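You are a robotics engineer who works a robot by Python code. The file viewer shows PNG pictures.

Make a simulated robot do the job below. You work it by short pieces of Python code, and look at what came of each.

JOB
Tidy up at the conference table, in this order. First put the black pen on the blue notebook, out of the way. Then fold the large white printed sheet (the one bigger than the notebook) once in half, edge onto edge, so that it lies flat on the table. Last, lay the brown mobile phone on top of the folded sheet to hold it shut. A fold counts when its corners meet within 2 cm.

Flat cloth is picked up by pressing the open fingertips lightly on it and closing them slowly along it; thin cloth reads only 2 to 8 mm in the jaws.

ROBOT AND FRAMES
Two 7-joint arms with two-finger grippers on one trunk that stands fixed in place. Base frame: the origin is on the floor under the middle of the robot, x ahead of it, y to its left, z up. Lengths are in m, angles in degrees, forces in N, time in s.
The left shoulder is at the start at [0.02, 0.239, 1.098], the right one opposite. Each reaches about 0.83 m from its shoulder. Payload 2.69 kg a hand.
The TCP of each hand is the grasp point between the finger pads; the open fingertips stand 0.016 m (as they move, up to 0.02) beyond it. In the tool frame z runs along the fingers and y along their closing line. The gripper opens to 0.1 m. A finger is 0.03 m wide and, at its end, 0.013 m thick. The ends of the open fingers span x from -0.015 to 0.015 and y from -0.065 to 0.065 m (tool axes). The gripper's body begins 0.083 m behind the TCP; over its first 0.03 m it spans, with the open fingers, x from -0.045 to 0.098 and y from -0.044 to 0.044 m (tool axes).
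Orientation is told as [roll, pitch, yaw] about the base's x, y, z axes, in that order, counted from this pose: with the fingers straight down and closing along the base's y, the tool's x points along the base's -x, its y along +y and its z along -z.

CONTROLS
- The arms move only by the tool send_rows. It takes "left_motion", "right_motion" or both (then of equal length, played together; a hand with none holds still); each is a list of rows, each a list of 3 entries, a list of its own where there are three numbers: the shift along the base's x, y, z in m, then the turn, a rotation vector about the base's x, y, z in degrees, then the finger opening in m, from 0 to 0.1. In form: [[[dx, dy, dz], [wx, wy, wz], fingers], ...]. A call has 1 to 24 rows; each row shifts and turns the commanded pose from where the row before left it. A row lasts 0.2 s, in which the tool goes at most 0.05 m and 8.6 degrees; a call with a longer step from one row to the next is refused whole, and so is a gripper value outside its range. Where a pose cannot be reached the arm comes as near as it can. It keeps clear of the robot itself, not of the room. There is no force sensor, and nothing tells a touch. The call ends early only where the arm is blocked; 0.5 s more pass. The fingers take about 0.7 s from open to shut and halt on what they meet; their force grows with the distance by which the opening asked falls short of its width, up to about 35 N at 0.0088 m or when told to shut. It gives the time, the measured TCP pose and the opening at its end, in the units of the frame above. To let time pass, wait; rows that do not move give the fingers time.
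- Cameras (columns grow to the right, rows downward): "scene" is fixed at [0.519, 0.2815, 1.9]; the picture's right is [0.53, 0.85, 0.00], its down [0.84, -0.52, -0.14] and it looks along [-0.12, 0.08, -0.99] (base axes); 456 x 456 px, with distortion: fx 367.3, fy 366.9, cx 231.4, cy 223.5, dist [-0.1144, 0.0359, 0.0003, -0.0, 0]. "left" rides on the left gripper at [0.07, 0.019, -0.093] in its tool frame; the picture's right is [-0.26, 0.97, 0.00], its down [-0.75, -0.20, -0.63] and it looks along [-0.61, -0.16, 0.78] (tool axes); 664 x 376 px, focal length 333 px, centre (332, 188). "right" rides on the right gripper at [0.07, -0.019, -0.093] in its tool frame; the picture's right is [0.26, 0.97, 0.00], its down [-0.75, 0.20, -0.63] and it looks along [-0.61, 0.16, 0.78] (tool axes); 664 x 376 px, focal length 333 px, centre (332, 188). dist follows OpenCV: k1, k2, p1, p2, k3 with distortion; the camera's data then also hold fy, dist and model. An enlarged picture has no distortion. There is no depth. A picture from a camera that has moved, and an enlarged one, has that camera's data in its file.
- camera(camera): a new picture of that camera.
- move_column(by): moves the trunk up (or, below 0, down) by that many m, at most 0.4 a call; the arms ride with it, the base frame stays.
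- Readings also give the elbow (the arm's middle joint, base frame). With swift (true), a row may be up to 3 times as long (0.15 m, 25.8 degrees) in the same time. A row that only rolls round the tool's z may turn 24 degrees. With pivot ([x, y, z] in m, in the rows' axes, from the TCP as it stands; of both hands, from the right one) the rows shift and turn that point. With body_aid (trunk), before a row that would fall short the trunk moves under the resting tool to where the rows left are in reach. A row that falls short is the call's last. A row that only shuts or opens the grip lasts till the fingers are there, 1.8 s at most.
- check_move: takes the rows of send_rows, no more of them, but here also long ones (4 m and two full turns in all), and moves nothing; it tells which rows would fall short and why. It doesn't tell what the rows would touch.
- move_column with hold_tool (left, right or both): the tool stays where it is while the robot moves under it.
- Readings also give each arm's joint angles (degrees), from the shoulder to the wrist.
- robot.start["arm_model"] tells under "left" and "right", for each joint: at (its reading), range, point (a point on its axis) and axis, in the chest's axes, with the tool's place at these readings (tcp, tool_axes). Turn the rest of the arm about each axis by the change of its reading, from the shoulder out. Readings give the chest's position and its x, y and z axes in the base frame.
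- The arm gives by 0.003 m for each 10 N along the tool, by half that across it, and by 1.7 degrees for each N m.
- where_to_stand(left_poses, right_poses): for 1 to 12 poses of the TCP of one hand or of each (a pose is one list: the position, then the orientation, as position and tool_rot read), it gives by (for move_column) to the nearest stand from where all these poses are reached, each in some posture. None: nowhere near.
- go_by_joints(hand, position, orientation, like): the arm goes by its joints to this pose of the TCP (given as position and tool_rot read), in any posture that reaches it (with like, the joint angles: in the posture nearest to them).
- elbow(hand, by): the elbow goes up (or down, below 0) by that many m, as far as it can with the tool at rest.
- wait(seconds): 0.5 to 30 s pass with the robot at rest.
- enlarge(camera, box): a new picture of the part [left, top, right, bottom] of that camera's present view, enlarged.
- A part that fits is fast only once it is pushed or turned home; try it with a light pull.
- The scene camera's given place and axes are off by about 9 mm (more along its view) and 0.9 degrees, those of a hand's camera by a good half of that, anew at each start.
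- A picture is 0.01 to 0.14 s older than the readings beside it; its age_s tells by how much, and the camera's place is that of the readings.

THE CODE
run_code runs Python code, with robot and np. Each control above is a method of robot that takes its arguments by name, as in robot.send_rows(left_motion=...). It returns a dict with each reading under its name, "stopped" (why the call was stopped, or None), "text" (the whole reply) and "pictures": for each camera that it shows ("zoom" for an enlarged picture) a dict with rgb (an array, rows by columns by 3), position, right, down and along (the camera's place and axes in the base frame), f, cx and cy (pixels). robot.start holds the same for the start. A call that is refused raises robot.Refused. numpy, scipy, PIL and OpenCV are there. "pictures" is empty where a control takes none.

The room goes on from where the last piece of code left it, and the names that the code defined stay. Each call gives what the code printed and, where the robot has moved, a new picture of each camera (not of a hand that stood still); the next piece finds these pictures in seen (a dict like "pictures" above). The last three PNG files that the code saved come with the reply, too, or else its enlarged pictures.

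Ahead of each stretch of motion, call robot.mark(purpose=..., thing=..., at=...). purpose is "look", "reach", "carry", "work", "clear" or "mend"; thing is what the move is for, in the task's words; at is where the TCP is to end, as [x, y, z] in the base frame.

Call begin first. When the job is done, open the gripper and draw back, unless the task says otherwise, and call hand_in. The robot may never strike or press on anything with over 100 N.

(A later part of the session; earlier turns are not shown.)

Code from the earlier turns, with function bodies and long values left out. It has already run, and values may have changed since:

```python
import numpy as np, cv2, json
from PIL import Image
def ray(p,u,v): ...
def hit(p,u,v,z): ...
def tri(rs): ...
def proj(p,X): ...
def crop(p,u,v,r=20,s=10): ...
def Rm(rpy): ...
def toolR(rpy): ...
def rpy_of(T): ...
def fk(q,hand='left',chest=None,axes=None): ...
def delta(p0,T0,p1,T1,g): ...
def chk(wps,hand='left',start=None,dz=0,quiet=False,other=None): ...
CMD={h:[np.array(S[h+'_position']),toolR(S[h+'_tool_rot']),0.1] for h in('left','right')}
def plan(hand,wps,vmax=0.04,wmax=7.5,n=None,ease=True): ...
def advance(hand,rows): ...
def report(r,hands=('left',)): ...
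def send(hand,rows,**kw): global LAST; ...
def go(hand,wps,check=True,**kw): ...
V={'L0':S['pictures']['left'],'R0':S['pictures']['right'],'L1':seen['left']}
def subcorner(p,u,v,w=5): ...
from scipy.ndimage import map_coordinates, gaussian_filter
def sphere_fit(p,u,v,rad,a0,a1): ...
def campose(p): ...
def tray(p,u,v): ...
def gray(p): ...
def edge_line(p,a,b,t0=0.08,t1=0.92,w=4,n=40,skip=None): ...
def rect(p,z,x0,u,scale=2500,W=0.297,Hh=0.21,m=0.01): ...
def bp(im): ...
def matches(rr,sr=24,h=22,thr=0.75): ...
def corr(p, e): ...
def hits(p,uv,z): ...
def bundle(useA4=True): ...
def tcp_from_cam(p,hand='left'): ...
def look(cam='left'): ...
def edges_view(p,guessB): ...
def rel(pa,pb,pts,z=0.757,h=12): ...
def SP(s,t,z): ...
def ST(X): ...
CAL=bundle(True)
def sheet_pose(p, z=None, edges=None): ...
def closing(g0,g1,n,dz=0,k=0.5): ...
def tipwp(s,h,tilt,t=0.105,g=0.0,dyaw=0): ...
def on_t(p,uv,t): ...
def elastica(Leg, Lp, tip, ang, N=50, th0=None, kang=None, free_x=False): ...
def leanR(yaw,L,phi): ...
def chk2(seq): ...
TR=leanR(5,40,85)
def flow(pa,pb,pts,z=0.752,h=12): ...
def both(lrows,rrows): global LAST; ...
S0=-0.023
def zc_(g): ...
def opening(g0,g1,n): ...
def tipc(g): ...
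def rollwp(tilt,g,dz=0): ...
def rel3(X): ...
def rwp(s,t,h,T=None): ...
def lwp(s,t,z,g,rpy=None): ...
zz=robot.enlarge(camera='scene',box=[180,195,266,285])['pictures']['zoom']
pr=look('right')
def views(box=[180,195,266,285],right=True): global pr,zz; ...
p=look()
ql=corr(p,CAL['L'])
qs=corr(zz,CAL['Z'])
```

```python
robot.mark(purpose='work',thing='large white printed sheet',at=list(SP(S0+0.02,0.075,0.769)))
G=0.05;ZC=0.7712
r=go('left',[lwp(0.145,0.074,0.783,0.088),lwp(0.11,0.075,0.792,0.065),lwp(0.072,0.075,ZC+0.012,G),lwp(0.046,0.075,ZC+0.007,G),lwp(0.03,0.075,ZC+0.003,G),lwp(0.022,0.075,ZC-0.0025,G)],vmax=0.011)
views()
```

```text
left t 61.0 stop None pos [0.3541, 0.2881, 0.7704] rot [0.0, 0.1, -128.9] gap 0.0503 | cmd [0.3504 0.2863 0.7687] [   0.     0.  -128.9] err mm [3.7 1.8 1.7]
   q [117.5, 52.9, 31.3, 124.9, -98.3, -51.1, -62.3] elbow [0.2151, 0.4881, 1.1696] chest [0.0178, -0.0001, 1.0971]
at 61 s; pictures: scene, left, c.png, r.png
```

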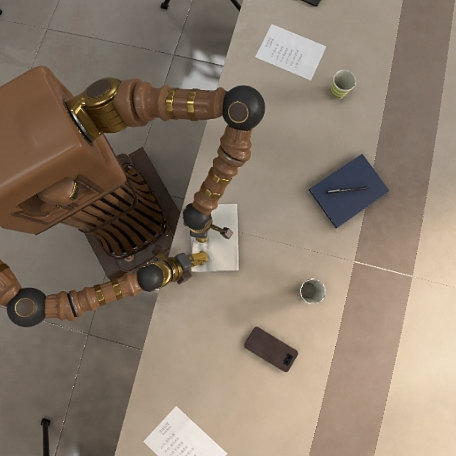

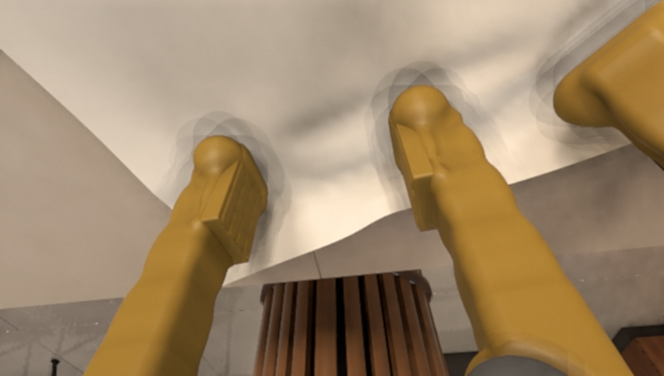

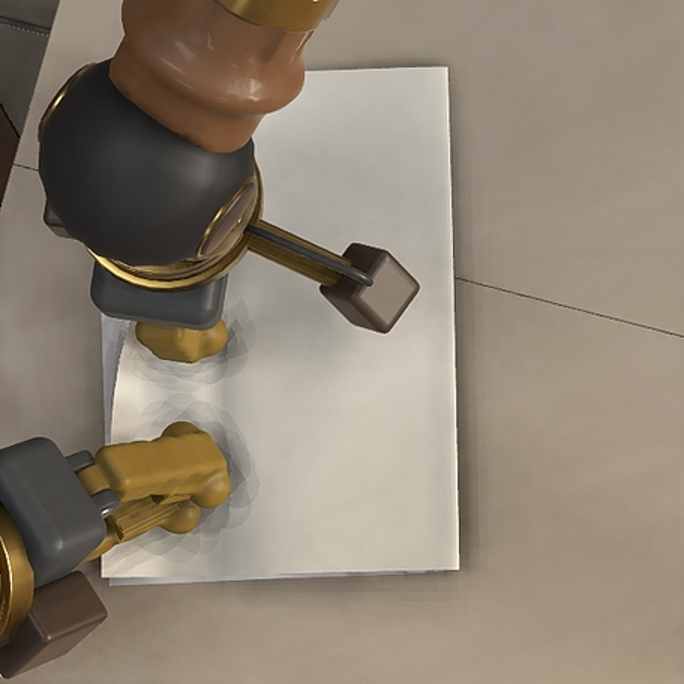

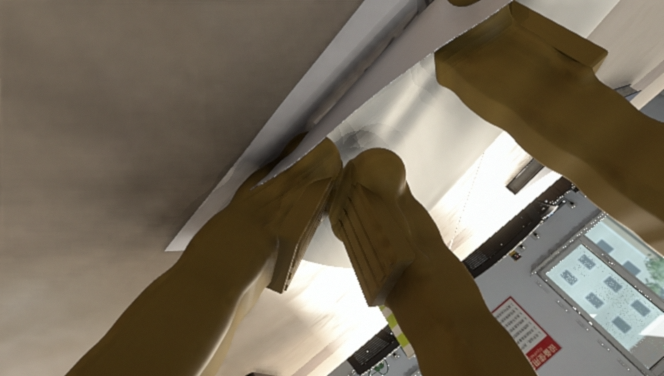

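```python
p=look();V['L19']=p;ql=corr(p,CAL['L']);qs=corr(zz,CAL['Z'])
f1=hits(qs,[(448/1.5,67/1.5),(459/1.5,570/1.5)],CAL['z']+0.002);print('fold ends',f1,np.linalg.norm(f1[0]-f1[1]))
v2=(f1[1]-f1[0])[:2];v2/=np.linalg.norm(v2);u2=np.array([-v2[1],v2[0]]);print(np.degrees(np.arctan2(u2[1],u2[0])))
O2=f1[0,:2]-0.1485*u2
def Q(X): X=np.array(X);return np.r_[(X[:2]-O2)@u2,(X[:2]-O2)@v2,X[2]-CAL['z']].round(4)
print('D',Q(hits(qs,[(110/1.5,585/1.5)],CAL['z'])[0]),'C',Q(hits(qs,[(102/1.5,577/1.5)],CAL['z']+0.005)[0]))
print('left tcp',Q(LAST['left_position']),'right',Q(LAST['right_position']))
hh=robot.enlarge(camera='left',box=[130,130,664,330])['pictures']['zoom'];Image.fromarray(hh['rgb']).resize((1328,752),Image.BICUBIC).save('d.png')
hr=robot.enlarge(camera='right',box=[140,0,560,270])['pictures']['zoom'];Image.fromarray(hr['rgb']).resize((1328,752),Image.BICUBIC).save('r.png')
```

```text
fold ends [[0.3401 0.4199 0.756 ]
 [0.5227 0.3175 0.756 ]] 0.20938715525441107
60.70105524725534
D [0.0057 0.2127 0.    ] C [0.0029 0.2095 0.005 ]
left tcp [0.0404 0.0767 0.0164] right [0.0296 0.1742 0.0166]
at 61 s; pictures: d.png, r.png
```

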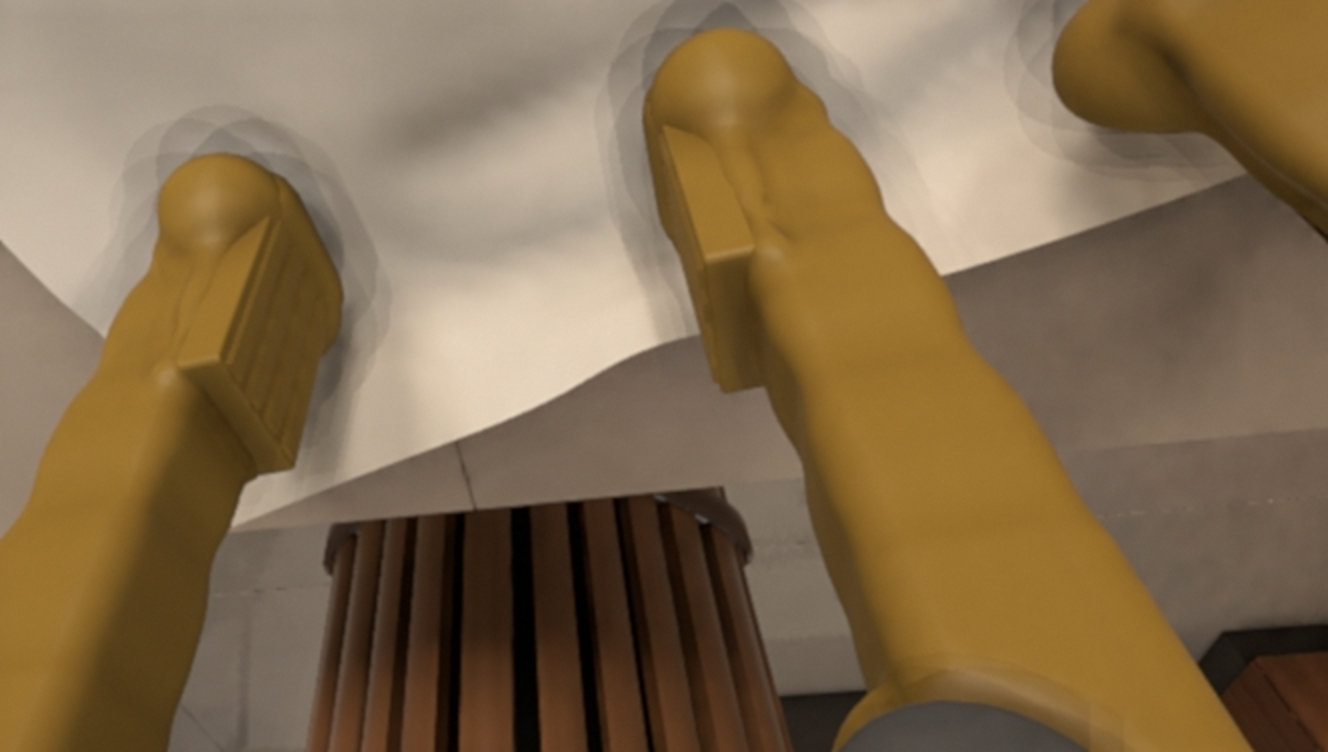

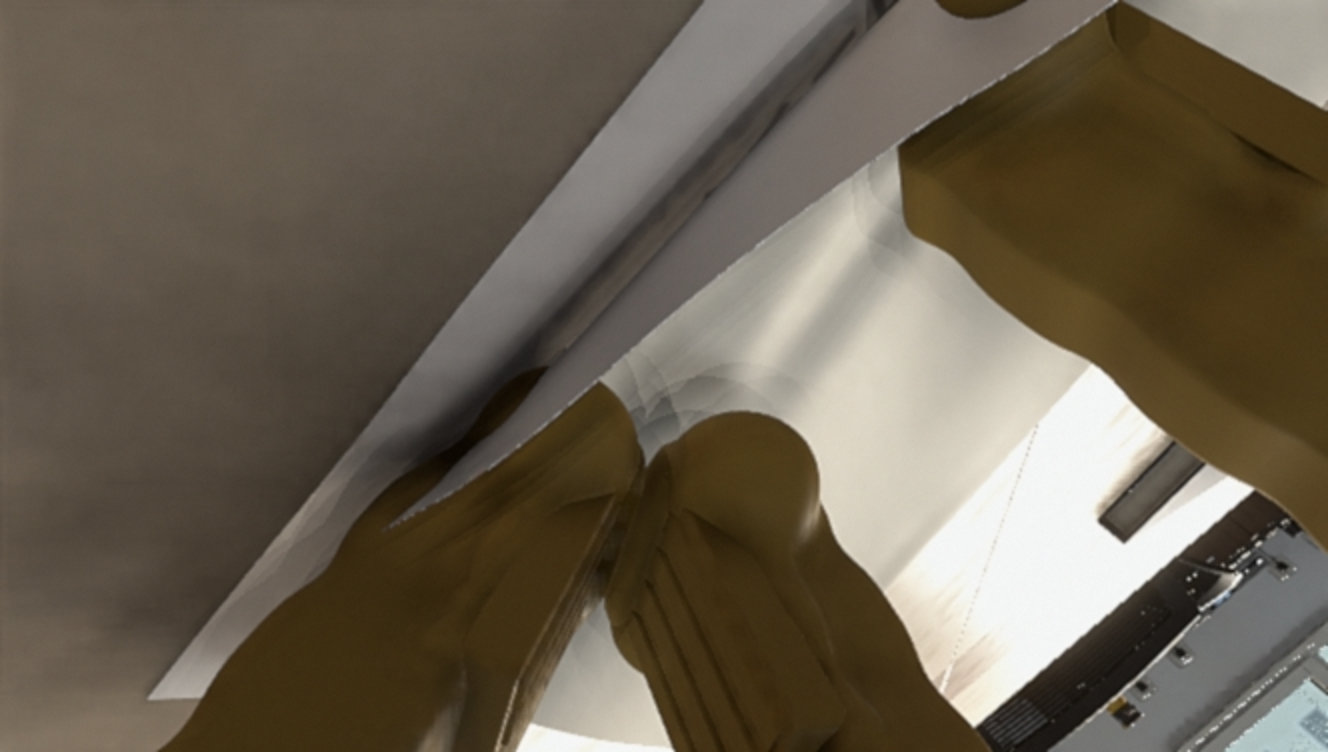

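```python
O2=O2+0.003*u2
Y3=np.degrees(np.arctan2(u2[1],u2[0]))-180
def P2(s,t,z): return np.r_[O2+s*u2+t*v2,z]
def l2(s,t,z,g,lean=0): 
    T=leanR(Y3,lean,Y3+90);return [P2(s,t,z),T,g]
print(l2(0,0,0,0,10)[1][:,2],v2)
for lean in (0,10):
  for t in (0.13,0.138):
    print(lean,t,chk2([{'left':w} for w in [l2(0.045,0.085,0.795,0.03),l2(0.042,t-0.005,0.795,0.004,lean),l2(0.018,t,0.7685,0.004,lean),l2(0.016,0.02,0.7685,0.004,lean),l2(0.03,0.02,0.82,0.02,lean)]]))
print('table edge',hits(qs,[(42/1.5,0),(0,150/1.5)],CAL['z']),[Q(x) for x in hits(qs,[(42/1.5,0),(0,150/1.5)],CAL['z'])])
```

```text
[ 0.1514 -0.085  -0.9848] [ 0.8721 -0.4894]
0 0.13 every row is in reach
0 0.138 every row is in reach
10 0.13 every row is in reach
10 0.138 every row is in reach
table edge [[0.2287 0.2871 0.754 ]
 [0.2757 0.2406 0.754 ]] [array([-0.0249, -0.0322,  0.    ]), array([-0.0425,  0.0315,  0.    ])]
at 61 s; pictures: scene
```

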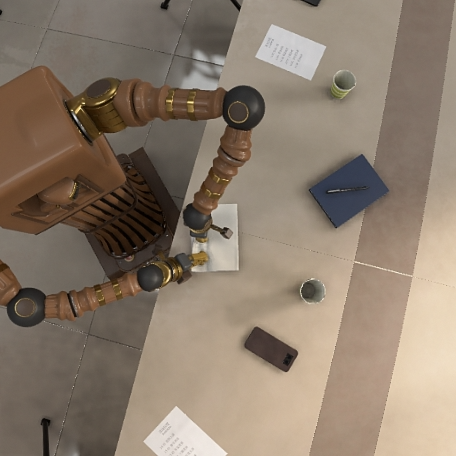

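```python
robot.mark(purpose='work',thing='large white printed sheet',at=list(P2(0.016,0.126,0.769)))
r=go('left',[l2(0.043,0.08,0.784,0.045),l2(0.045,0.108,0.797,0.015),l2(0.037,0.125,0.79,0.004),l2(0.024,0.126,0.779,0.004),l2(0.016,0.126,0.7675,0.004)],vmax=0.010)
views()
print(Q(r['left_position']),Q(tcp_from_cam(look())[0]))
```

```text
left t 64.0 stop None pos [0.3872, 0.2483, 0.7689] rot [0.4, -1.0, -118.7] gap 0.0037 | cmd [0.3867 0.2453 0.7675] [   0.     0.  -119.3] err mm [0.5 3.  1.4]
   q [113.0, 44.0, 36.6, 118.0, -92.1, -48.6, -51.8] elbow [0.2541, 0.4473, 1.1713] chest [0.0186, 0.0002, 1.0988]
[0.0188 0.125  0.0149] [0.0187 0.1255 0.0164]
at 64 s; pictures: scene, left, c.png, r.png
```

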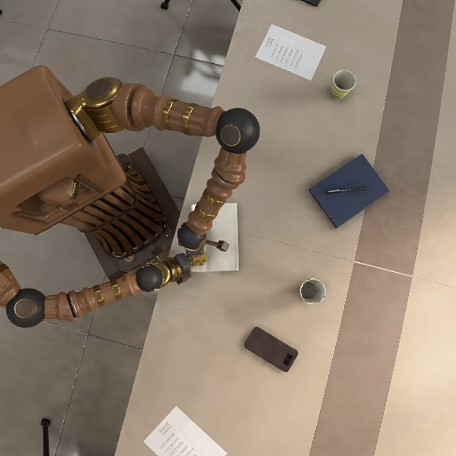

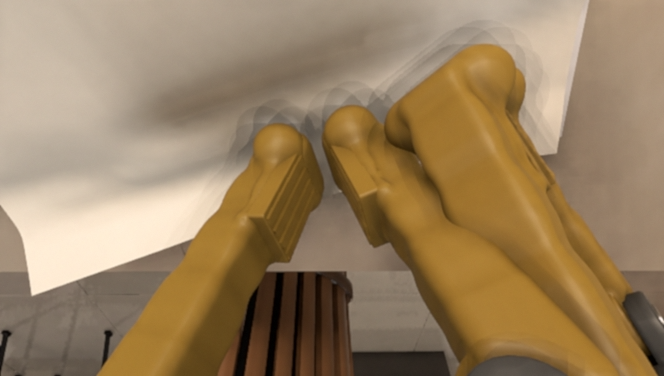

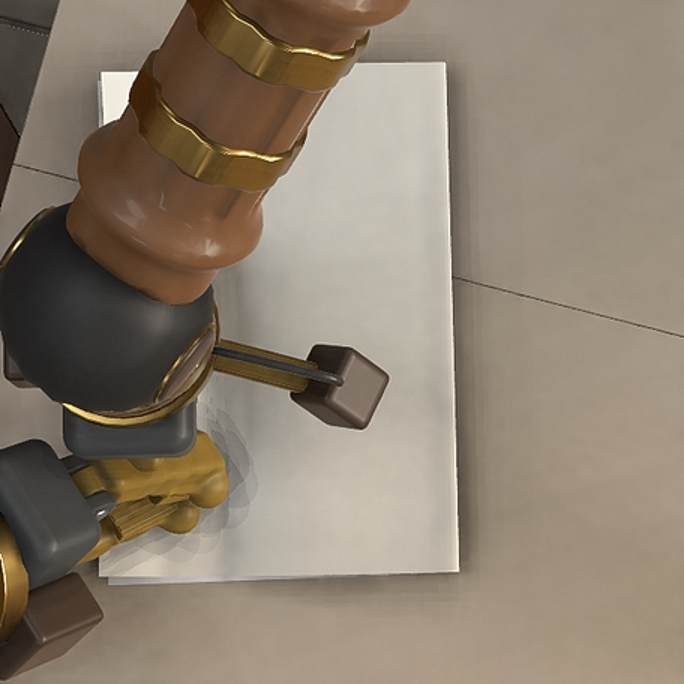

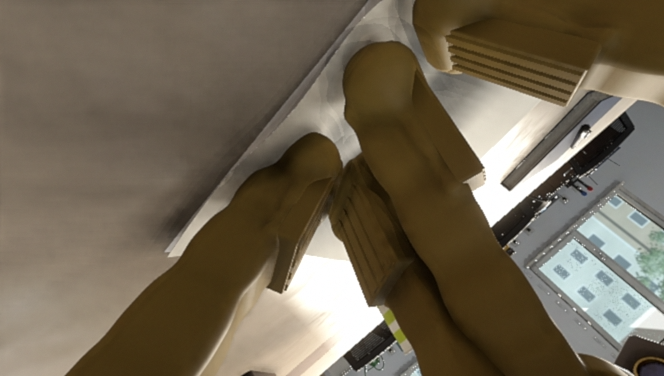

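```python
robot.mark(purpose='work',thing='large white printed sheet',at=list(P2(0.017,0.025,0.769)))
r=go('left',[l2(0.018,0.116,0.7684,0.004),l2(0.018,0.025,0.7684,0.004)],vmax=0.009)
views()
print(Q(r['left_position']),Q(tcp_from_cam(look())[0]))
```

```text
left t 67.2 stop None pos [0.299, 0.298, 0.768] rot [0.0, -0.3, -119.3] gap 0.0037 | cmd [0.2996 0.2965 0.7684] [   0.     0.  -119.3] err mm [-0.6  1.5 -0.4]
   q [120.3, 60.1, 25.7, 134.4, -107.7, -52.8, -47.3] elbow [0.1833, 0.5093, 1.1615] chest [0.0186, 0.0003, 1.0988]
[0.019  0.0238 0.014 ] [0.0198 0.0242 0.0145]
at 67 s; pictures: scene, left, c.png, r.png
```

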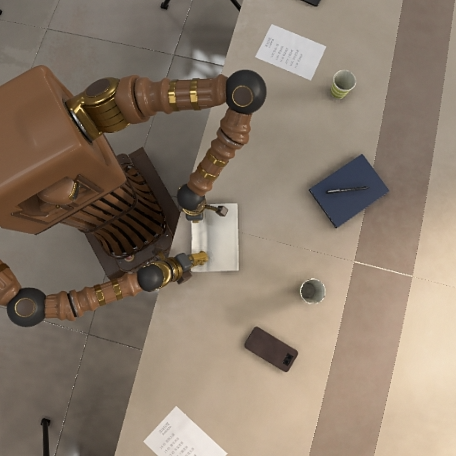

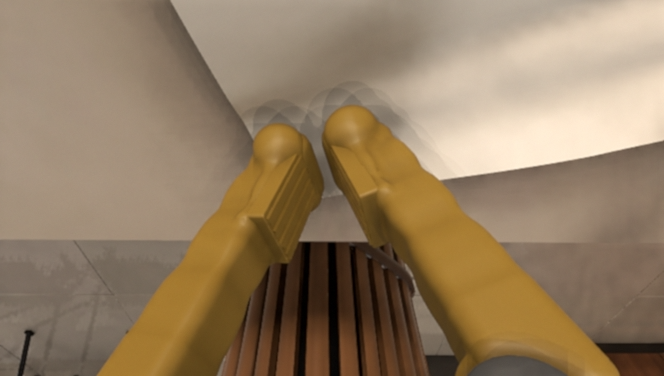

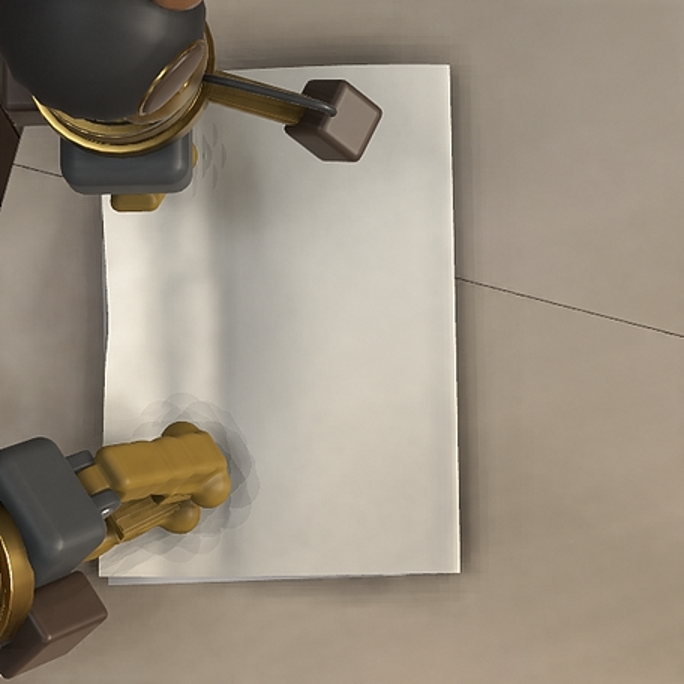

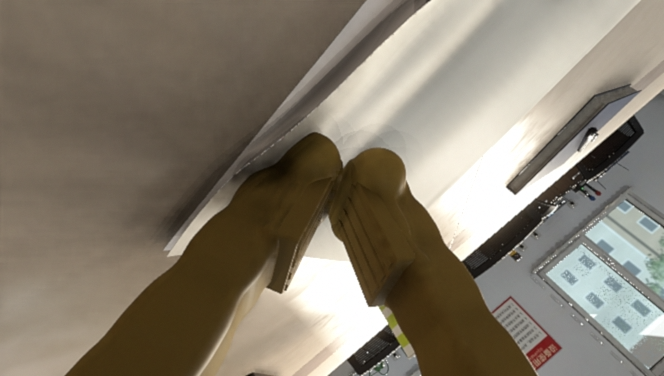

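```python
zp=robot.enlarge(camera='scene',box=[233,312,309,388])['pictures']['zoom'];Image.fromarray(zp['rgb']).resize((912,912),Image.BICUBIC).save('c.png')
g=cv2.cvtColor(zp['rgb'],cv2.COLOR_RGB2GRAY);m=(gaussian_filter(g.astype(float),1)<95).astype(np.uint8)
cs_,_=cv2.findContours(m,cv2.RETR_EXTERNAL,cv2.CHAIN_APPROX_NONE);c_=max(cs_,key=cv2.contourArea)[:,0,:]
X=hits(corr(zp,CAL['Z']),c_,CAL['z']+0.006);rc_=cv2.minAreaRect((X[:,:2]*1000).astype(np.float32));print(rc_)
PH=np.array(rc_[0])/1000;PA=rc_[2] if rc_[1][0]>rc_[1][1] else rc_[2]-90;print(PH,PA)
ph_=np.array([np.cos(np.radians(PA)),np.sin(np.radians(PA))])
away={'right':[np.array([0.42,0.06,0.87]),leanR(3,25,85),0.0]}
def sh(w,dz): return [np.array(w[0])+[0,0,dz],w[1],w[2]]
for dz in (0.0,0.06,0.12):
  for t in (45,52):
    seq=[{'left':l2(0.03,0.03,0.83,0.02),**away},{'left':sh([[0.58,0.26,0.88],[0,25,PA-170],0.1],dz)},{'left':sh([np.r_[PH-0.02*ph_,0.82],[0,t,PA-180],0.1],dz)},{'left':sh([np.r_[PH-0.006*ph_,0.769],[0,t,PA-180],0.1],dz)},
         {'left':sh([np.r_[PH-0.03*ph_,0.83],[0,t,PA-180],0.1],dz)},{'left':sh([[0.55,0.28,0.84],[0,t,-180],0.1],dz)},{'left':sh([P2(0.055,0.105,0.82),[0,t,Y3-90],0.1],dz)},{'left':sh([P2(0.05,0.105,0.77),[0,t,Y3-90],0.1],dz)}]
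    print(dz,t,chk2(seq)[:260])
```

```text
((776.953369140625, 278.40576171875), (163.49786376953125, 77.15325927734375), 28.48261070251465)
[0.777  0.2784] 28.48261070251465
0.0 45 left hand would fall short: row 3, 4, 5 (row 3: the arm is stretched; short by 0.004 m and 1.0 degrees; another posture of the arm reaches the last pose; with body_aid the robot looks for a place from which the rows are in reach)
0.0 52 left hand would fall short: row 4 (row 4: the arm is stretched; short by 0.036 m and 0.0 degrees; another posture of the arm reaches the last pose; with body_aid the robot looks for a place from which the rows are in reach)
0.06 45 left hand would fall short: row 4 (row 4: the arm is stretched; short by 0.031 m and 0.0 degrees; another posture of the arm reaches the last pose; with body_aid the robot looks for a place from which the rows are in reach)
0.06 52 left hand would fall short: row 4 (row 4: the arm is stretched; short by 0.006 m and 0.0 degrees; another posture of the arm reaches the last pose; with body_aid the robot looks for a place from which the rows are in reach)
0.12 45 left hand would fall short: row 4 (row 4: the arm is stretched; short by 0.008 m and 0.0 degrees; another posture of the arm reaches the last pose; with body_aid the robot looks for a place from which the rows are in reach)
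0.12 52 every row is in reach
at 67 s; pictures: scene, c.png
```

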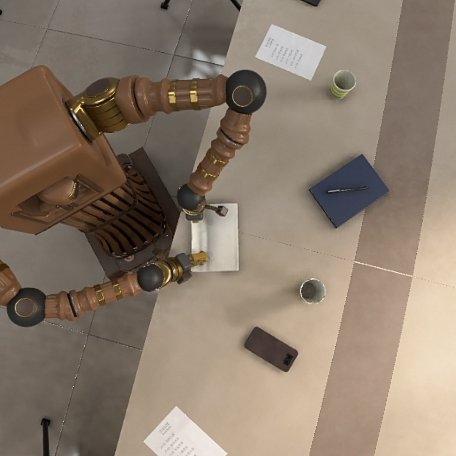

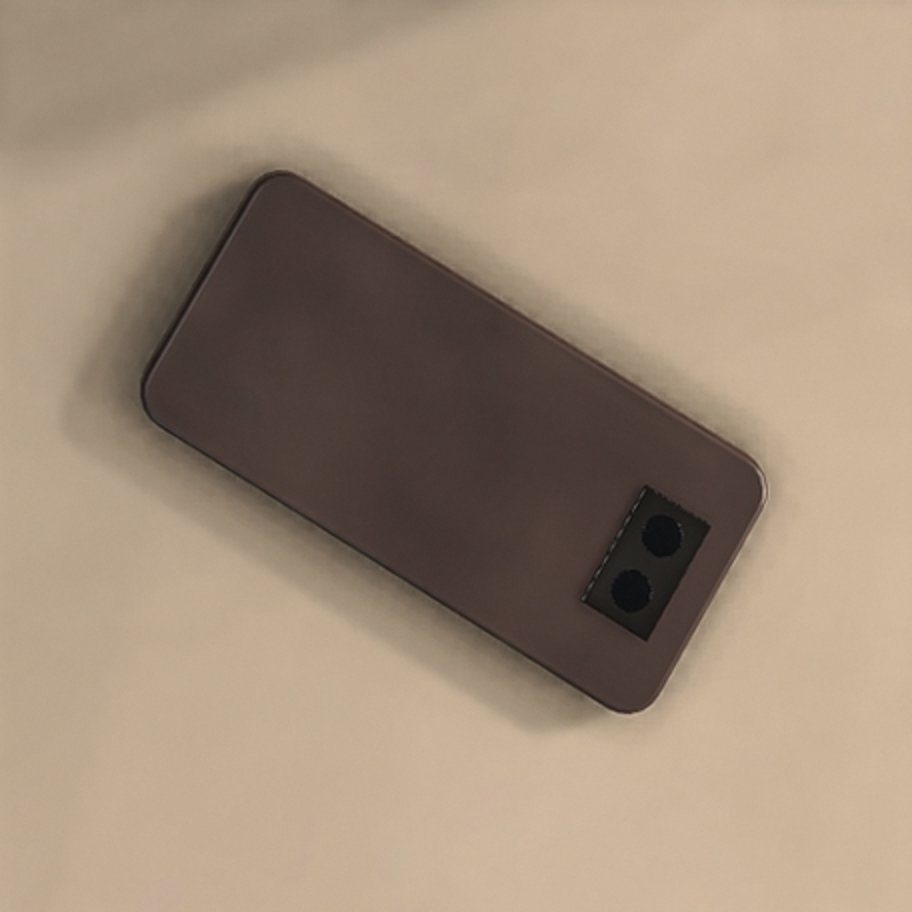

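```python
robot.mark(purpose='clear',thing='large white printed sheet',at=[0.43,0.35,0.88])
r=go('left',[l2(0.021,0.025,0.79,0.012),[P2(0.07,0.04,0.85),[0,6,-124],0.05],[[0.44,0.345,0.885],[0,14,-131],0.08]],vmax=0.03)
views()
```

```text
left t 69.2 stop None pos [0.4399, 0.346, 0.8848] rot [-0.3, 13.8, -131.0] gap 0.0798 | cmd [0.44  0.345 0.885] [   0.   14. -131.] err mm [-0.1  1.  -0.2]
   q [134.1, 51.8, 31.6, 116.5, -90.2, -63.2, -76.3] elbow [0.1902, 0.483, 1.2283] chest [0.0182, -0.0002, 1.0976]
at 69 s; pictures: scene, left, c.png, r.png
```

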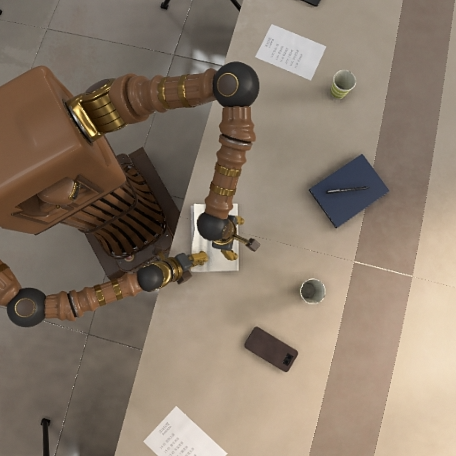

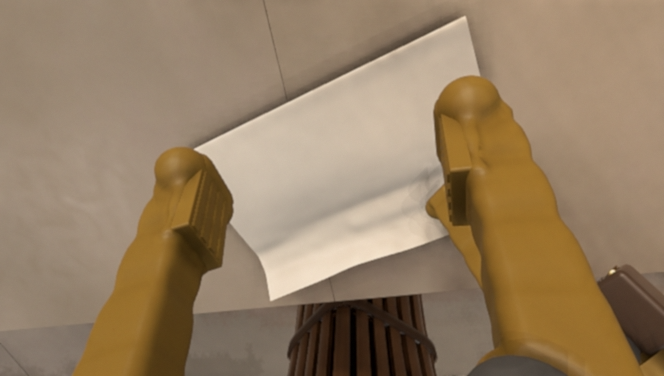

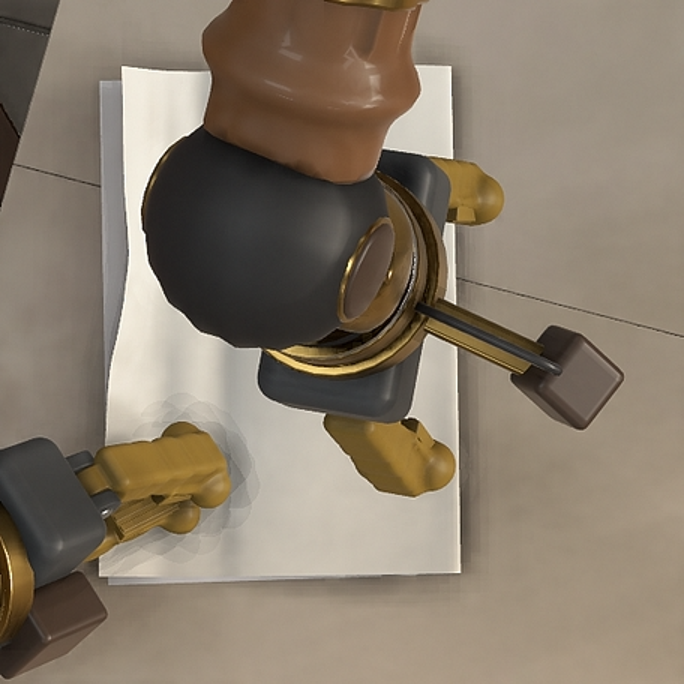

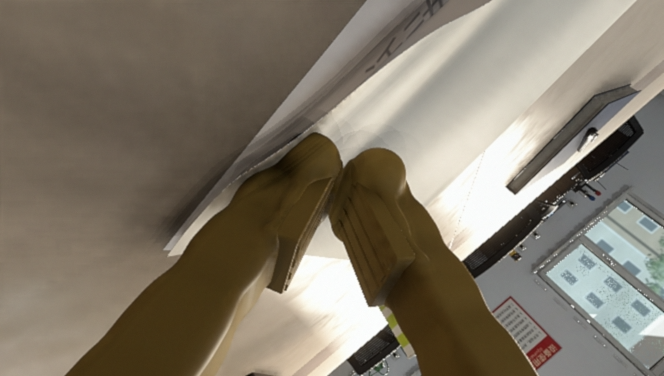

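```python
p=look();V['L20']=p;ql=corr(p,CAL['L']);qs=corr(zz,CAL['Z'])
X,e=tri([ray(ql,*subcorner(p,271,300,w=3)),ray(qs,122/1.5,66/1.5)]);print('B',Q(X),e,'A',Q(hits(qs,[(99/1.5,81/1.5)],CAL['z'])[0]))
X,e=tri([ray(ql,*subcorner(p,465,16,w=3)),ray(qs,461/1.5,573/1.5)]);print('fold C',Q(X),e)
print('fold B',Q(hits(qs,[(451/1.5,66/1.5)],CAL['z']+0.003)[0]),Q(hits(ql,[(194,148)],CAL['z']+0.003)[0]))
def on_t2(p,uv,t):
    o,d=ray(p,*uv);k=(t-(o[:2]-O2)@v2)/(d[:2]@v2);return Q(o+d*k)
print([on_t2(ql,uv,0.001) for uv in [(194,148),(231,224),(245,241),(258,256),(266,275),(271,300)]])
hh=robot.enlarge(camera='left',box=[170,0,500,320])['pictures']['zoom'];Image.fromarray(hh['rgb']).resize((1328,752),Image.BICUBIC).save('d.png')
```

```text
B [0.011  0.003  0.0291] [np.float64(0.0005699299041289893), np.float64(0.0005699299041290165)] A [-0.001   0.0029  0.    ]
fold C [0.1467 0.2112 0.0197] [np.float64(0.0009692046683867177), np.float64(0.0009692046683866702)]
fold B [ 0.1467 -0.0002  0.003 ] [0.147  0.0101 0.003 ]
[array([ 0.1455,  0.001 , -0.0118]), array([0.0799, 0.001 , 0.0071]), array([0.0595, 0.001 , 0.0047]), array([0.0396, 0.001 , 0.0016]), array([0.0226, 0.001 , 0.0084]), array([0.007 , 0.001 , 0.0238])]
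at 69 s; pictures: d.png
```

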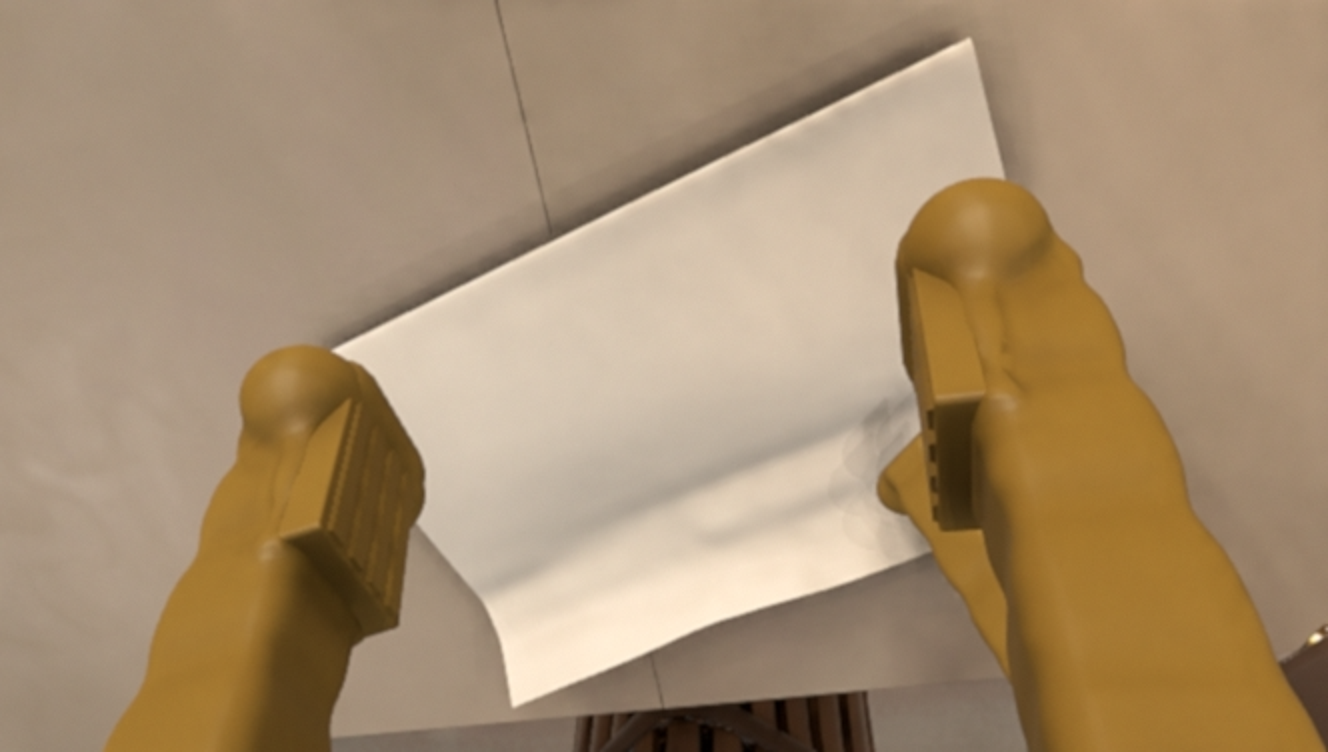

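```python
def on_s2(p,uv,s):
    o,d=ray(p,*uv);k=(s-(o[:2]-O2)@u2)/(d[:2]@u2);return Q(o+d*k)
el=edge_line(p,(196,147),(465,16),t0=0.03,t1=0.97,n=9,w=5)
es=edge_line(zz,(451/1.5,66/1.5),(461/1.5,573/1.5),t0=0.02,t1=0.98,n=14,w=4)
print([Q(x) for x in hits(qs,es,CAL['z']+0.012)])
print([on_s2(ql,uv,0.1468) for uv in el]);print('cam',Q(ql['position']),Q(qs['position']))
# the table seam in both pictures checks the calibration
sl=hits(ql,[(264,0),(286,97),(330,280),(334,300)],CAL['z']);ss_=hits(qs,[(460/1.5,279/1.5),(684/1.5,337/1.5),(15/1.5,165/1.5),(100/1.5,186/1.5)],CAL['z'])
print([Q(x) for x in sl],[Q(x) for x in ss_])
hr=robot.enlarge(camera='right',box=[140,0,664,300])['pictures']['zoom'];Image.fromarray(hr['rgb']).resize((1328,752),Image.BICUBIC).save('r.png')
hl=robot.enlarge(camera='left',box=[400,0,520,100])['pictures']['zoom'];Image.fromarray(hl['rgb']).save('d.png')
```

```text
[array([0.1463, 0.0059, 0.012 ]), array([0.1464, 0.0217, 0.012 ]), array([0.1463, 0.0374, 0.012 ]), array([0.146 , 0.0531, 0.012 ]), array([0.1463, 0.0687, 0.012 ]), array([0.1463, 0.0843, 0.012 ]), array([0.1462, 0.0998, 0.012 ]), array([0.1461, 0.1306, 0.012 ]), array([0.1461, 0.1459, 0.012 ]), array([0.146 , 0.1612, 0.012 ]), array([0.1459, 0.1764, 0.012 ]), array([0.1458, 0.1916, 0.012 ]), array([0.1456, 0.2067, 0.012 ])]
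[array([0.1468, 0.0181, 0.0005]), array([0.1468, 0.0471, 0.0008]), array([0.1468, 0.0749, 0.0024]), array([0.1468, 0.1007, 0.0033]), array([0.1468, 0.1252, 0.0047]), array([0.1468, 0.1481, 0.0061]), array([0.1468, 0.1697, 0.0079]), array([0.1468, 0.19  , 0.0097]), array([0.1468, 0.2093, 0.0102])]
cam [0.1706 0.1535 0.236 ] [0.1156 0.2245 1.1461]
[array([0.2079, 0.1085, 0.    ]), array([0.1498, 0.0917, 0.    ]), array([-0.0113,  0.0473,  0.    ]), array([-0.0347,  0.04  ,  0.    ])] [array([0.1486, 0.0894, 0.    ]), array([0.241 , 0.1153, 0.    ]), array([-0.0362,  0.038 ,  0.    ]), array([-0.0008,  0.0475,  0.    ])]
at 69 s; pictures: r.png, d.png
```

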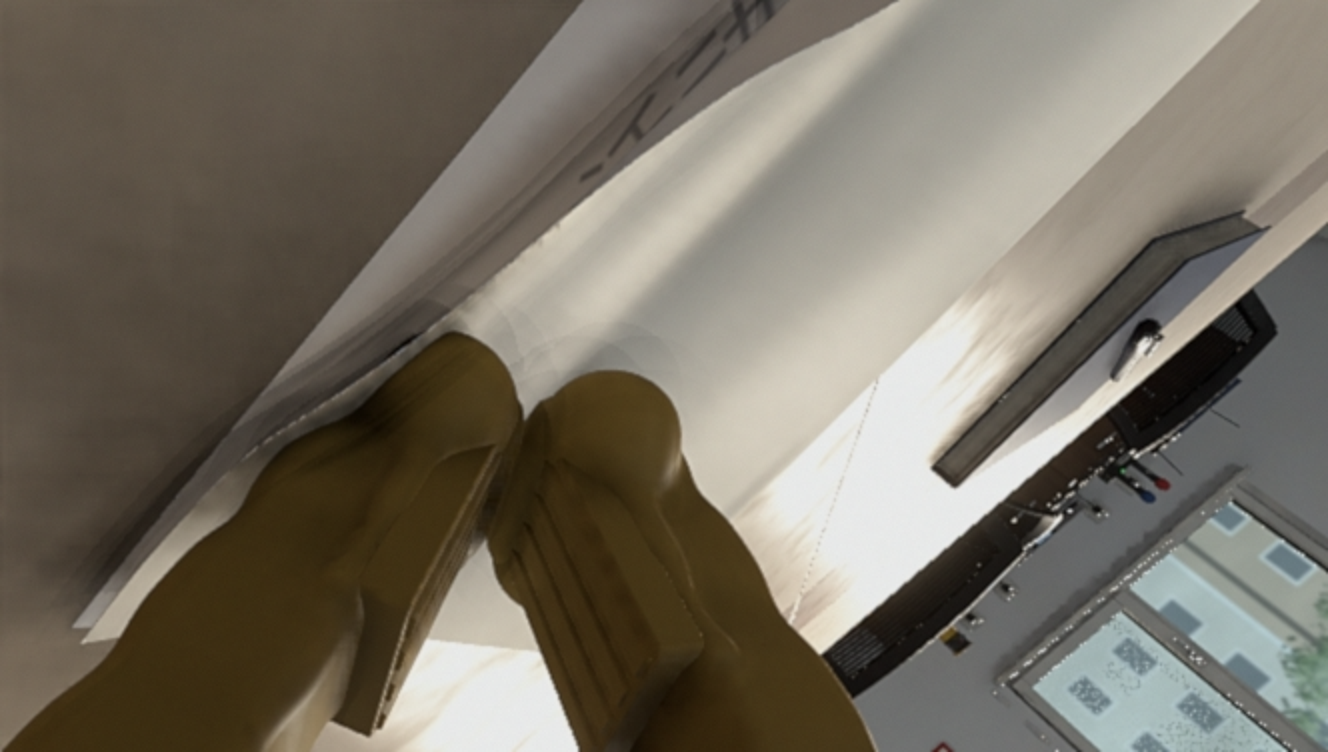

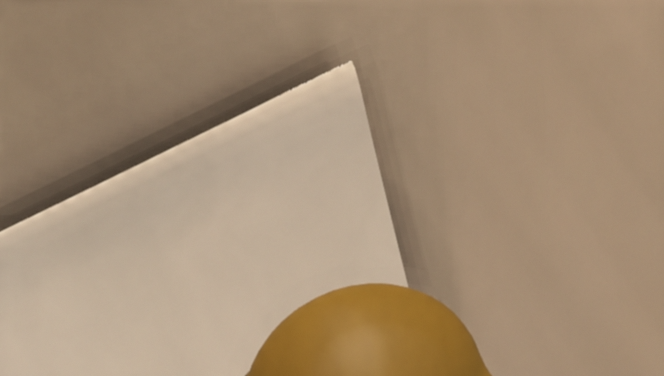

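```python
p0=CMD['right'][0].copy()
robot.mark(purpose='clear',thing='large white printed sheet',at=[0.425,0.07,0.87])
r=go('right',[[p0+[0,-0.002,0.022],TR,0.0],[p0+[-0.002,-0.04,0.07],TR,0.0],[[0.425,0.07,0.87],TR,0.0]],vmax=0.025)
views(right=False)
p=look();Image.fromarray(p['rgb']).save('l.png');V['L21']=p
```

```text
right t 72.4 stop None pos [0.4215, 0.0689, 0.8723] rot [39.7, -6.2, 2.8] gap 0.0 | cmd [0.425 0.07  0.87 ] [39.6 -6.4  2.7] err mm [-3.5 -1.1  2.3]
   q [95.1, 23.7, 72.9, 106.8, 92.3, 34.0, -104.5] elbow [0.3264, -0.3399, 1.1173] chest [0.0185, -0.0, 1.0975]
at 72 s; pictures: scene, right, c.png, l.png
```

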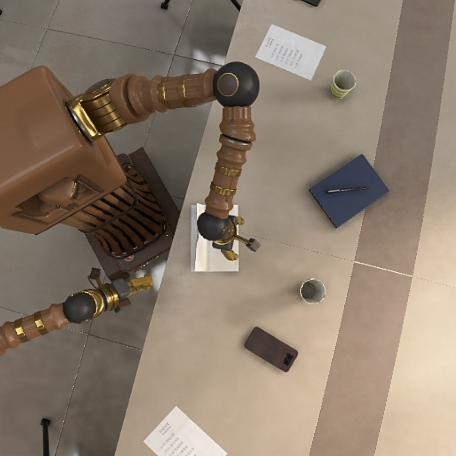

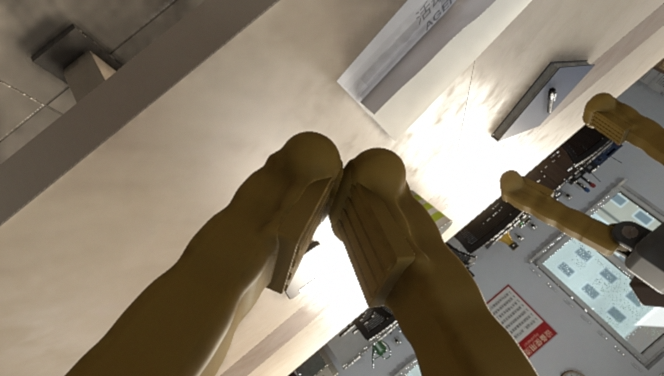

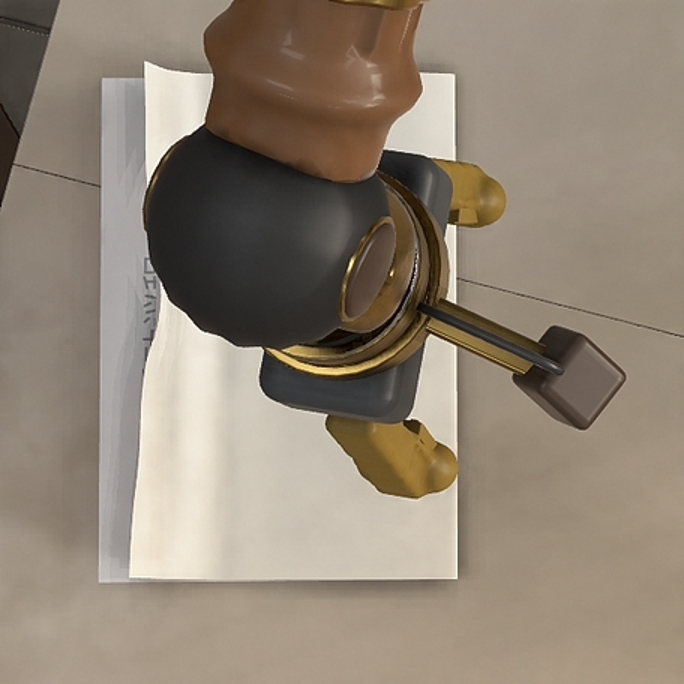

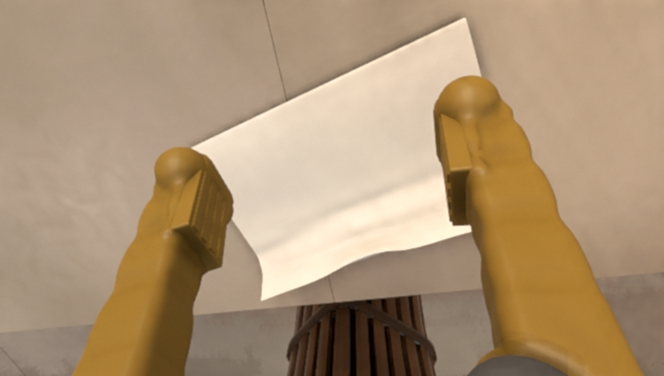

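```python
ql=corr(V['L21'],CAL['L']);qs=corr(zz,CAL['Z'])
X,e=tri([ray(ql,262,301),ray(qs,144/1.5,61/1.5)]);print('B',Q(X),e)
cs=np.array([(144,61),(146,130),(147,190),(155,255),(160,300),(152,350),(143,385),(137,480),(129,577)],float);csd=np.c_[np.interp(np.arange(61,577),cs[:,1],cs[:,0]),np.arange(61,577)]
for uv in [(300,287),(330,277),(350,263),(375,254),(410,249),(440,241),(470,233)]:
    rl=ray(ql,*uv);best=min((tri([rl,ray(qs,a_/1.5,b_/1.5)]) for a_,b_ in csd[::3]),key=lambda t:t[1][0]);print(Q(best[0]))
print('bottom corners',[Q(x) for x in hits(qs,[(101/1.5,78/1.5),(99/1.5,582/1.5),(455/1.5,74/1.5),(457/1.5,579/1.5)],CAL['z']+0.001)])
PH=np.array([0.778,0.279])
for dz in (0.12,0.15,0.18):
  for t in (48,50,52):
    seq=[{'left':sh([CMD['left'][0],CMD['left'][1],0.1],dz),'right':sh([CMD['right'][0],TR,0],dz)},{'left':sh([[0.60,0.26,0.87],[0,35,PA-175],0.1],dz)},{'left':sh([np.r_[PH-0.02*ph_,0.81],[0,t,PA-180],0.1],dz)},{'left':sh([np.r_[PH-0.003*ph_,0.767],[0,t,PA-180],0.1],dz)},
         {'left':sh([np.r_[PH-0.02*ph_,0.82],[0,t,PA-180],0.1],dz)},{'left':sh([[0.55,0.28,0.85],[0,t,-180],0.1],dz)},{'left':sh([P2(0.075,0.10,0.83),[0,t,Y3-90],0.1],dz)},{'left':sh([P2(0.05,0.10,0.77),[0,t,Y3-90],0.1],dz)},{'left':sh([P2(0.05,0.07,0.87),[0,t,Y3-90],0.1],dz)}]
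    print(dz,t,chk2(seq)[:200])
```

```text
B [0.0203 0.0026 0.0355] [np.float64(0.000962662485479983), np.float64(0.000962662485480016)]
[0.0219 0.0403 0.0371]
[0.0233 0.0668 0.039 ]
[0.0249 0.0842 0.033 ]
[0.0258 0.1049 0.0338]
[0.0206 0.1301 0.0348]
[0.0184 0.1517 0.0343]
[0.017  0.1723 0.0349]
bottom corners [array([-0.0001,  0.0019,  0.001 ]), array([-0.0017,  0.2114,  0.001 ]), array([0.1484, 0.0028, 0.001 ]), array([0.1446, 0.213 , 0.001 ])]
0.12 48 left hand would fall short: row 9 (row 9: joint 4 at its end (1 is at the shoulder); short by 0.034 m and 0.0 degrees; the last pose is in reach with the trunk moved by -0.05 m; with body_aid the robo
0.12 50 left hand would fall short: row 9 (row 9: joint 4 at its end (1 is at the shoulder); short by 0.047 m and 0.0 degrees; the last pose is in reach with the trunk moved by -0.05 m; with body_aid the robo
0.12 52 left hand would fall short: row 9 (row 9: joint 4 at its end (1 is at the shoulder); short by 0.057 m and 0.0 degrees; the last pose is in reach with the trunk moved by -0.05 m; with body_aid the robo
0.15 48 every row is in reach
0.15 50 left hand would fall short: row 9 (row 9: joint 4 at its end (1 is at the shoulder); short by 0.047 m and 0.0 degrees; the last pose is in reach with the trunk moved by -0.05 m; with body_aid the robo
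0.15 52 left hand would fall short: row 9 (row 9: joint 4 at its end (1 is at the shoulder); short by 0.07 m and 0.0 degrees; the last pose is in reach with the trunk moved by -0.05 m; with body_aid the robot
0.18 48 every row is in reach
0.18 50 every row is in reach
0.18 52 every row is in reach
at 72 s; pictures: scene
```

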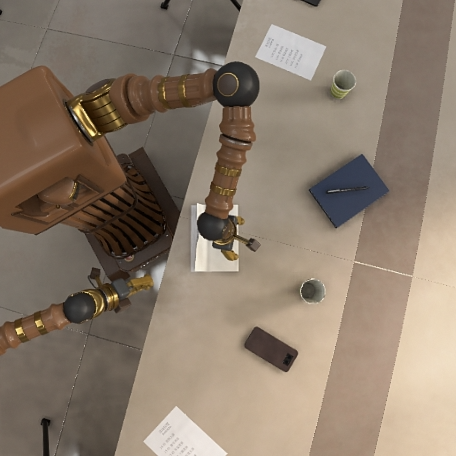

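```python
TP_=48
robot.mark(purpose='reach',thing='brown mobile phone',at=[0.775,0.277,0.77])
r=robot.move_column(by=-0.15,hold_tool='both');LAST=r;report(r,('left','right'))
if not r['stopped']:
    print(chk2([{'left':[[0.60,0.275,0.87],[0,35,PA-174],0.1]},{'left':[np.r_[PH-0.02*ph_,0.812],[0,TP_,PA-180],0.1]},{'left':[np.r_[PH-0.003*ph_,0.767],[0,TP_,PA-180],0.1]}]))
```

```text
left t 75.8 stop None pos [0.4405, 0.3457, 0.8851] rot [-0.2, 13.9, -130.9] gap 0.0798 | cmd [0.44  0.345 0.885] [   0.   14. -131.] err mm [0.5 0.7 0.1]
   q [149.8, 52.0, 38.9, 110.6, -73.6, -80.8, -88.2] elbow [0.1455, 0.4809, 1.121] chest [0.0178, -0.0002, 0.9484]
right t 75.8 stop None pos [0.4215, 0.0694, 0.8724] rot [39.7, -6.2, 2.8] gap 0.0 | cmd [0.425 0.07  0.87 ] [39.6 -6.4  2.7] err mm [-3.5 -0.6  2.4]
   q [107.9, 25.2, 84.3, 105.7, 110.3, 47.7, -107.8] elbow [0.311, -0.349, 1.0432] chest [0.0178, -0.0002, 0.9484]
every row is in reach
at 76 s; pictures: scene
```

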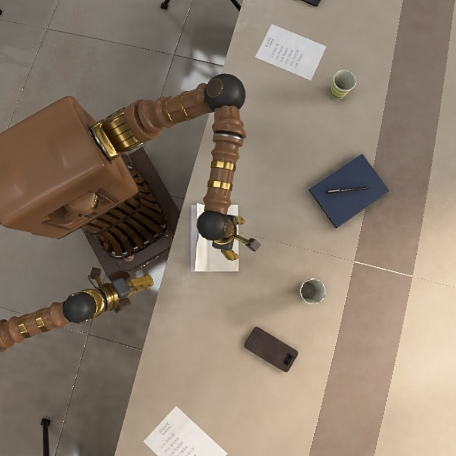

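```python
r=go('left',[[[0.60,0.275,0.87],[0,33,PA-173],0.1],[np.r_[PH-0.018*ph_,0.808],[0,TP_,PA-180],0.1]],vmax=0.04)
V['L22']=look()
views(box=[170,180,340,390],right=False)
```

```text
left t 79.1 stop None pos [0.7622, 0.2724, 0.8074] rot [-0.2, 47.7, -151.5] gap 0.1001 | cmd [0.7622 0.2704 0.808 ] [  -0.    48.  -151.5] err mm [ 0.   2.  -0.6]
   q [107.0, 10.8, 41.4, 45.4, -93.4, -48.5, -105.7] elbow [0.3296, 0.2786, 1.0186] chest [0.0161, 0.0004, 0.9458]
at 79 s; pictures: scene, left, c.png
```

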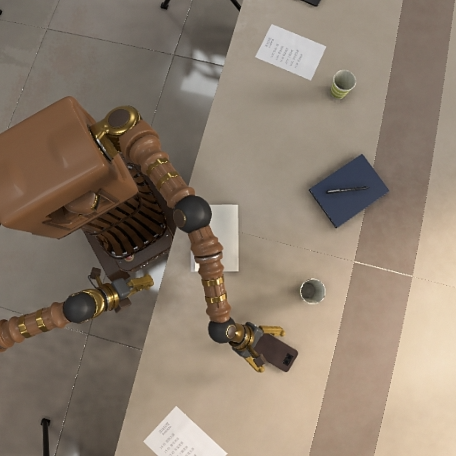

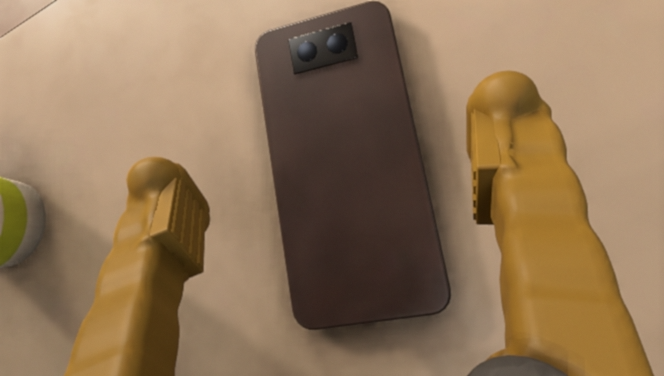

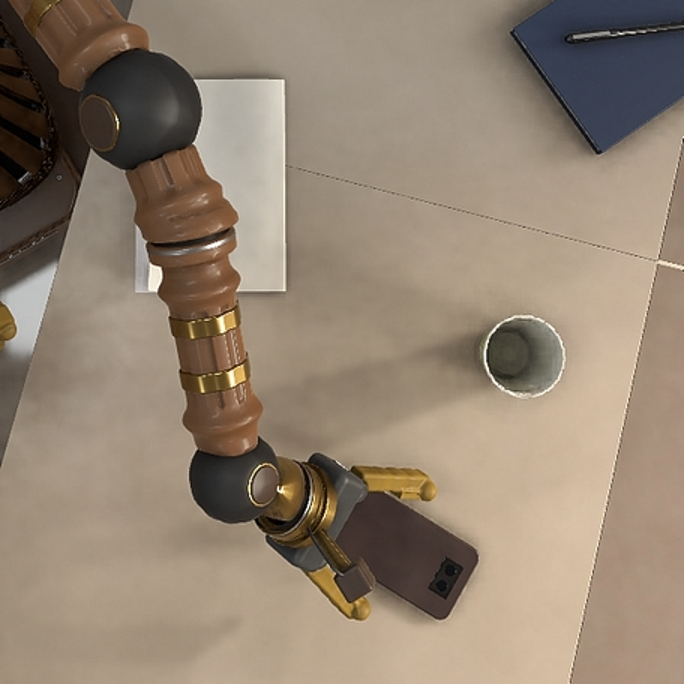

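```python
p=V['L22'];ql=corr(p,CAL['L']);print(tcp_from_cam(p))
def edge_g(p,a,b,**kw):
    q=dict(p);g=cv2.cvtColor(p['rgb'],cv2.COLOR_RGB2GRAY);q['rgb']=np.dstack([g]*3);return edge_line(q,a,b,**kw)
pn=np.array([-ph_[1],ph_[0]])
for h in (0.004,0.008):
    out={}
    for k,(a_,b_) in dict(L=((256,55),(292,305)),R=((392,20),(450,292)),F=((270,31),(372,1)),N=((312,329),(436,314))).items():
        X=hits(ql,edge_g(p,a_,b_,w=4),CAL['z']+h)[:,:2]-PH;al=X@ph_;ac=X@pn
        out[k]=(np.polyfit(al,ac,1) if k in 'LR' else np.polyfit(ac,al,1))
    print(h,out,'width',out['L'][1]-out['R'][1],'len',out['F'][1]-out['N'][1],'centre off',(out['F'][1]+out['N'][1])/2,(out['L'][1]+out['R'][1])/2,'ang',np.degrees((out['L'][0]+out['R'][0])/2))
X=np.array(LAST['left_position'])[:2]-PH;print('tcp',X@ph_,X@pn);X=tcp_from_cam(p)[0][:2]-PH;print('tcp cam',X@ph_,X@pn)
```

```text
(array([0.7639, 0.2727, 0.8076]), array([  -0.2218,   47.7564, -151.5329]))
0.004 {'L': array([-0.001 ,  0.0361]), 'R': array([-0.0025, -0.039 ]), 'F': array([-0.0265,  0.0822]), 'N': array([ 0.0045, -0.0765])} width 0.07508539122362211 len 0.15862157312354905 centre off 0.002854406819096947 -0.0014875319031816964 ang -0.10014850418790344
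0.008 {'L': array([-0.001 ,  0.0347]), 'R': array([-0.0025, -0.0386]), 'F': array([-0.0265,  0.0792]), 'N': array([ 0.0045, -0.0755])} width 0.07322636178087044 len 0.15467594172231633 centre off 0.0018563300691940426 -0.001951997957578444 ang -0.10014850418789764
tcp -0.017035085174922852 0.001733745391666681
tcp cam -0.01543025896587259 0.0011775501316312576
at 79 s; pictures: none, as the robot has not moved
```

```python
GP=PH-0.002*ph_-0.0032*pn
r=go('left',[[np.r_[GP-0.003*ph_,0.785],[0.2,TP_,PA-180],0.097],[np.r_[GP,0.7685],[0.2,TP_,PA-180],0.094]],vmax=0.012)
V['L23']=look();print(tcp_from_cam(V['L23']))
```

```text
NOT MOVED left hand would fall short: row 5 (row 5: the arm is stretched; short by 0.005 m and 0.0 degrees; the last pose is in reach with the trunk moved by -0.05 m; with body_aid the robot looks for a place from which the rows are in reach)
(array([0.7639, 0.2727, 0.8076]), array([  -0.2218,   47.7564, -151.5329]))
at 79 s; pictures: scene
```

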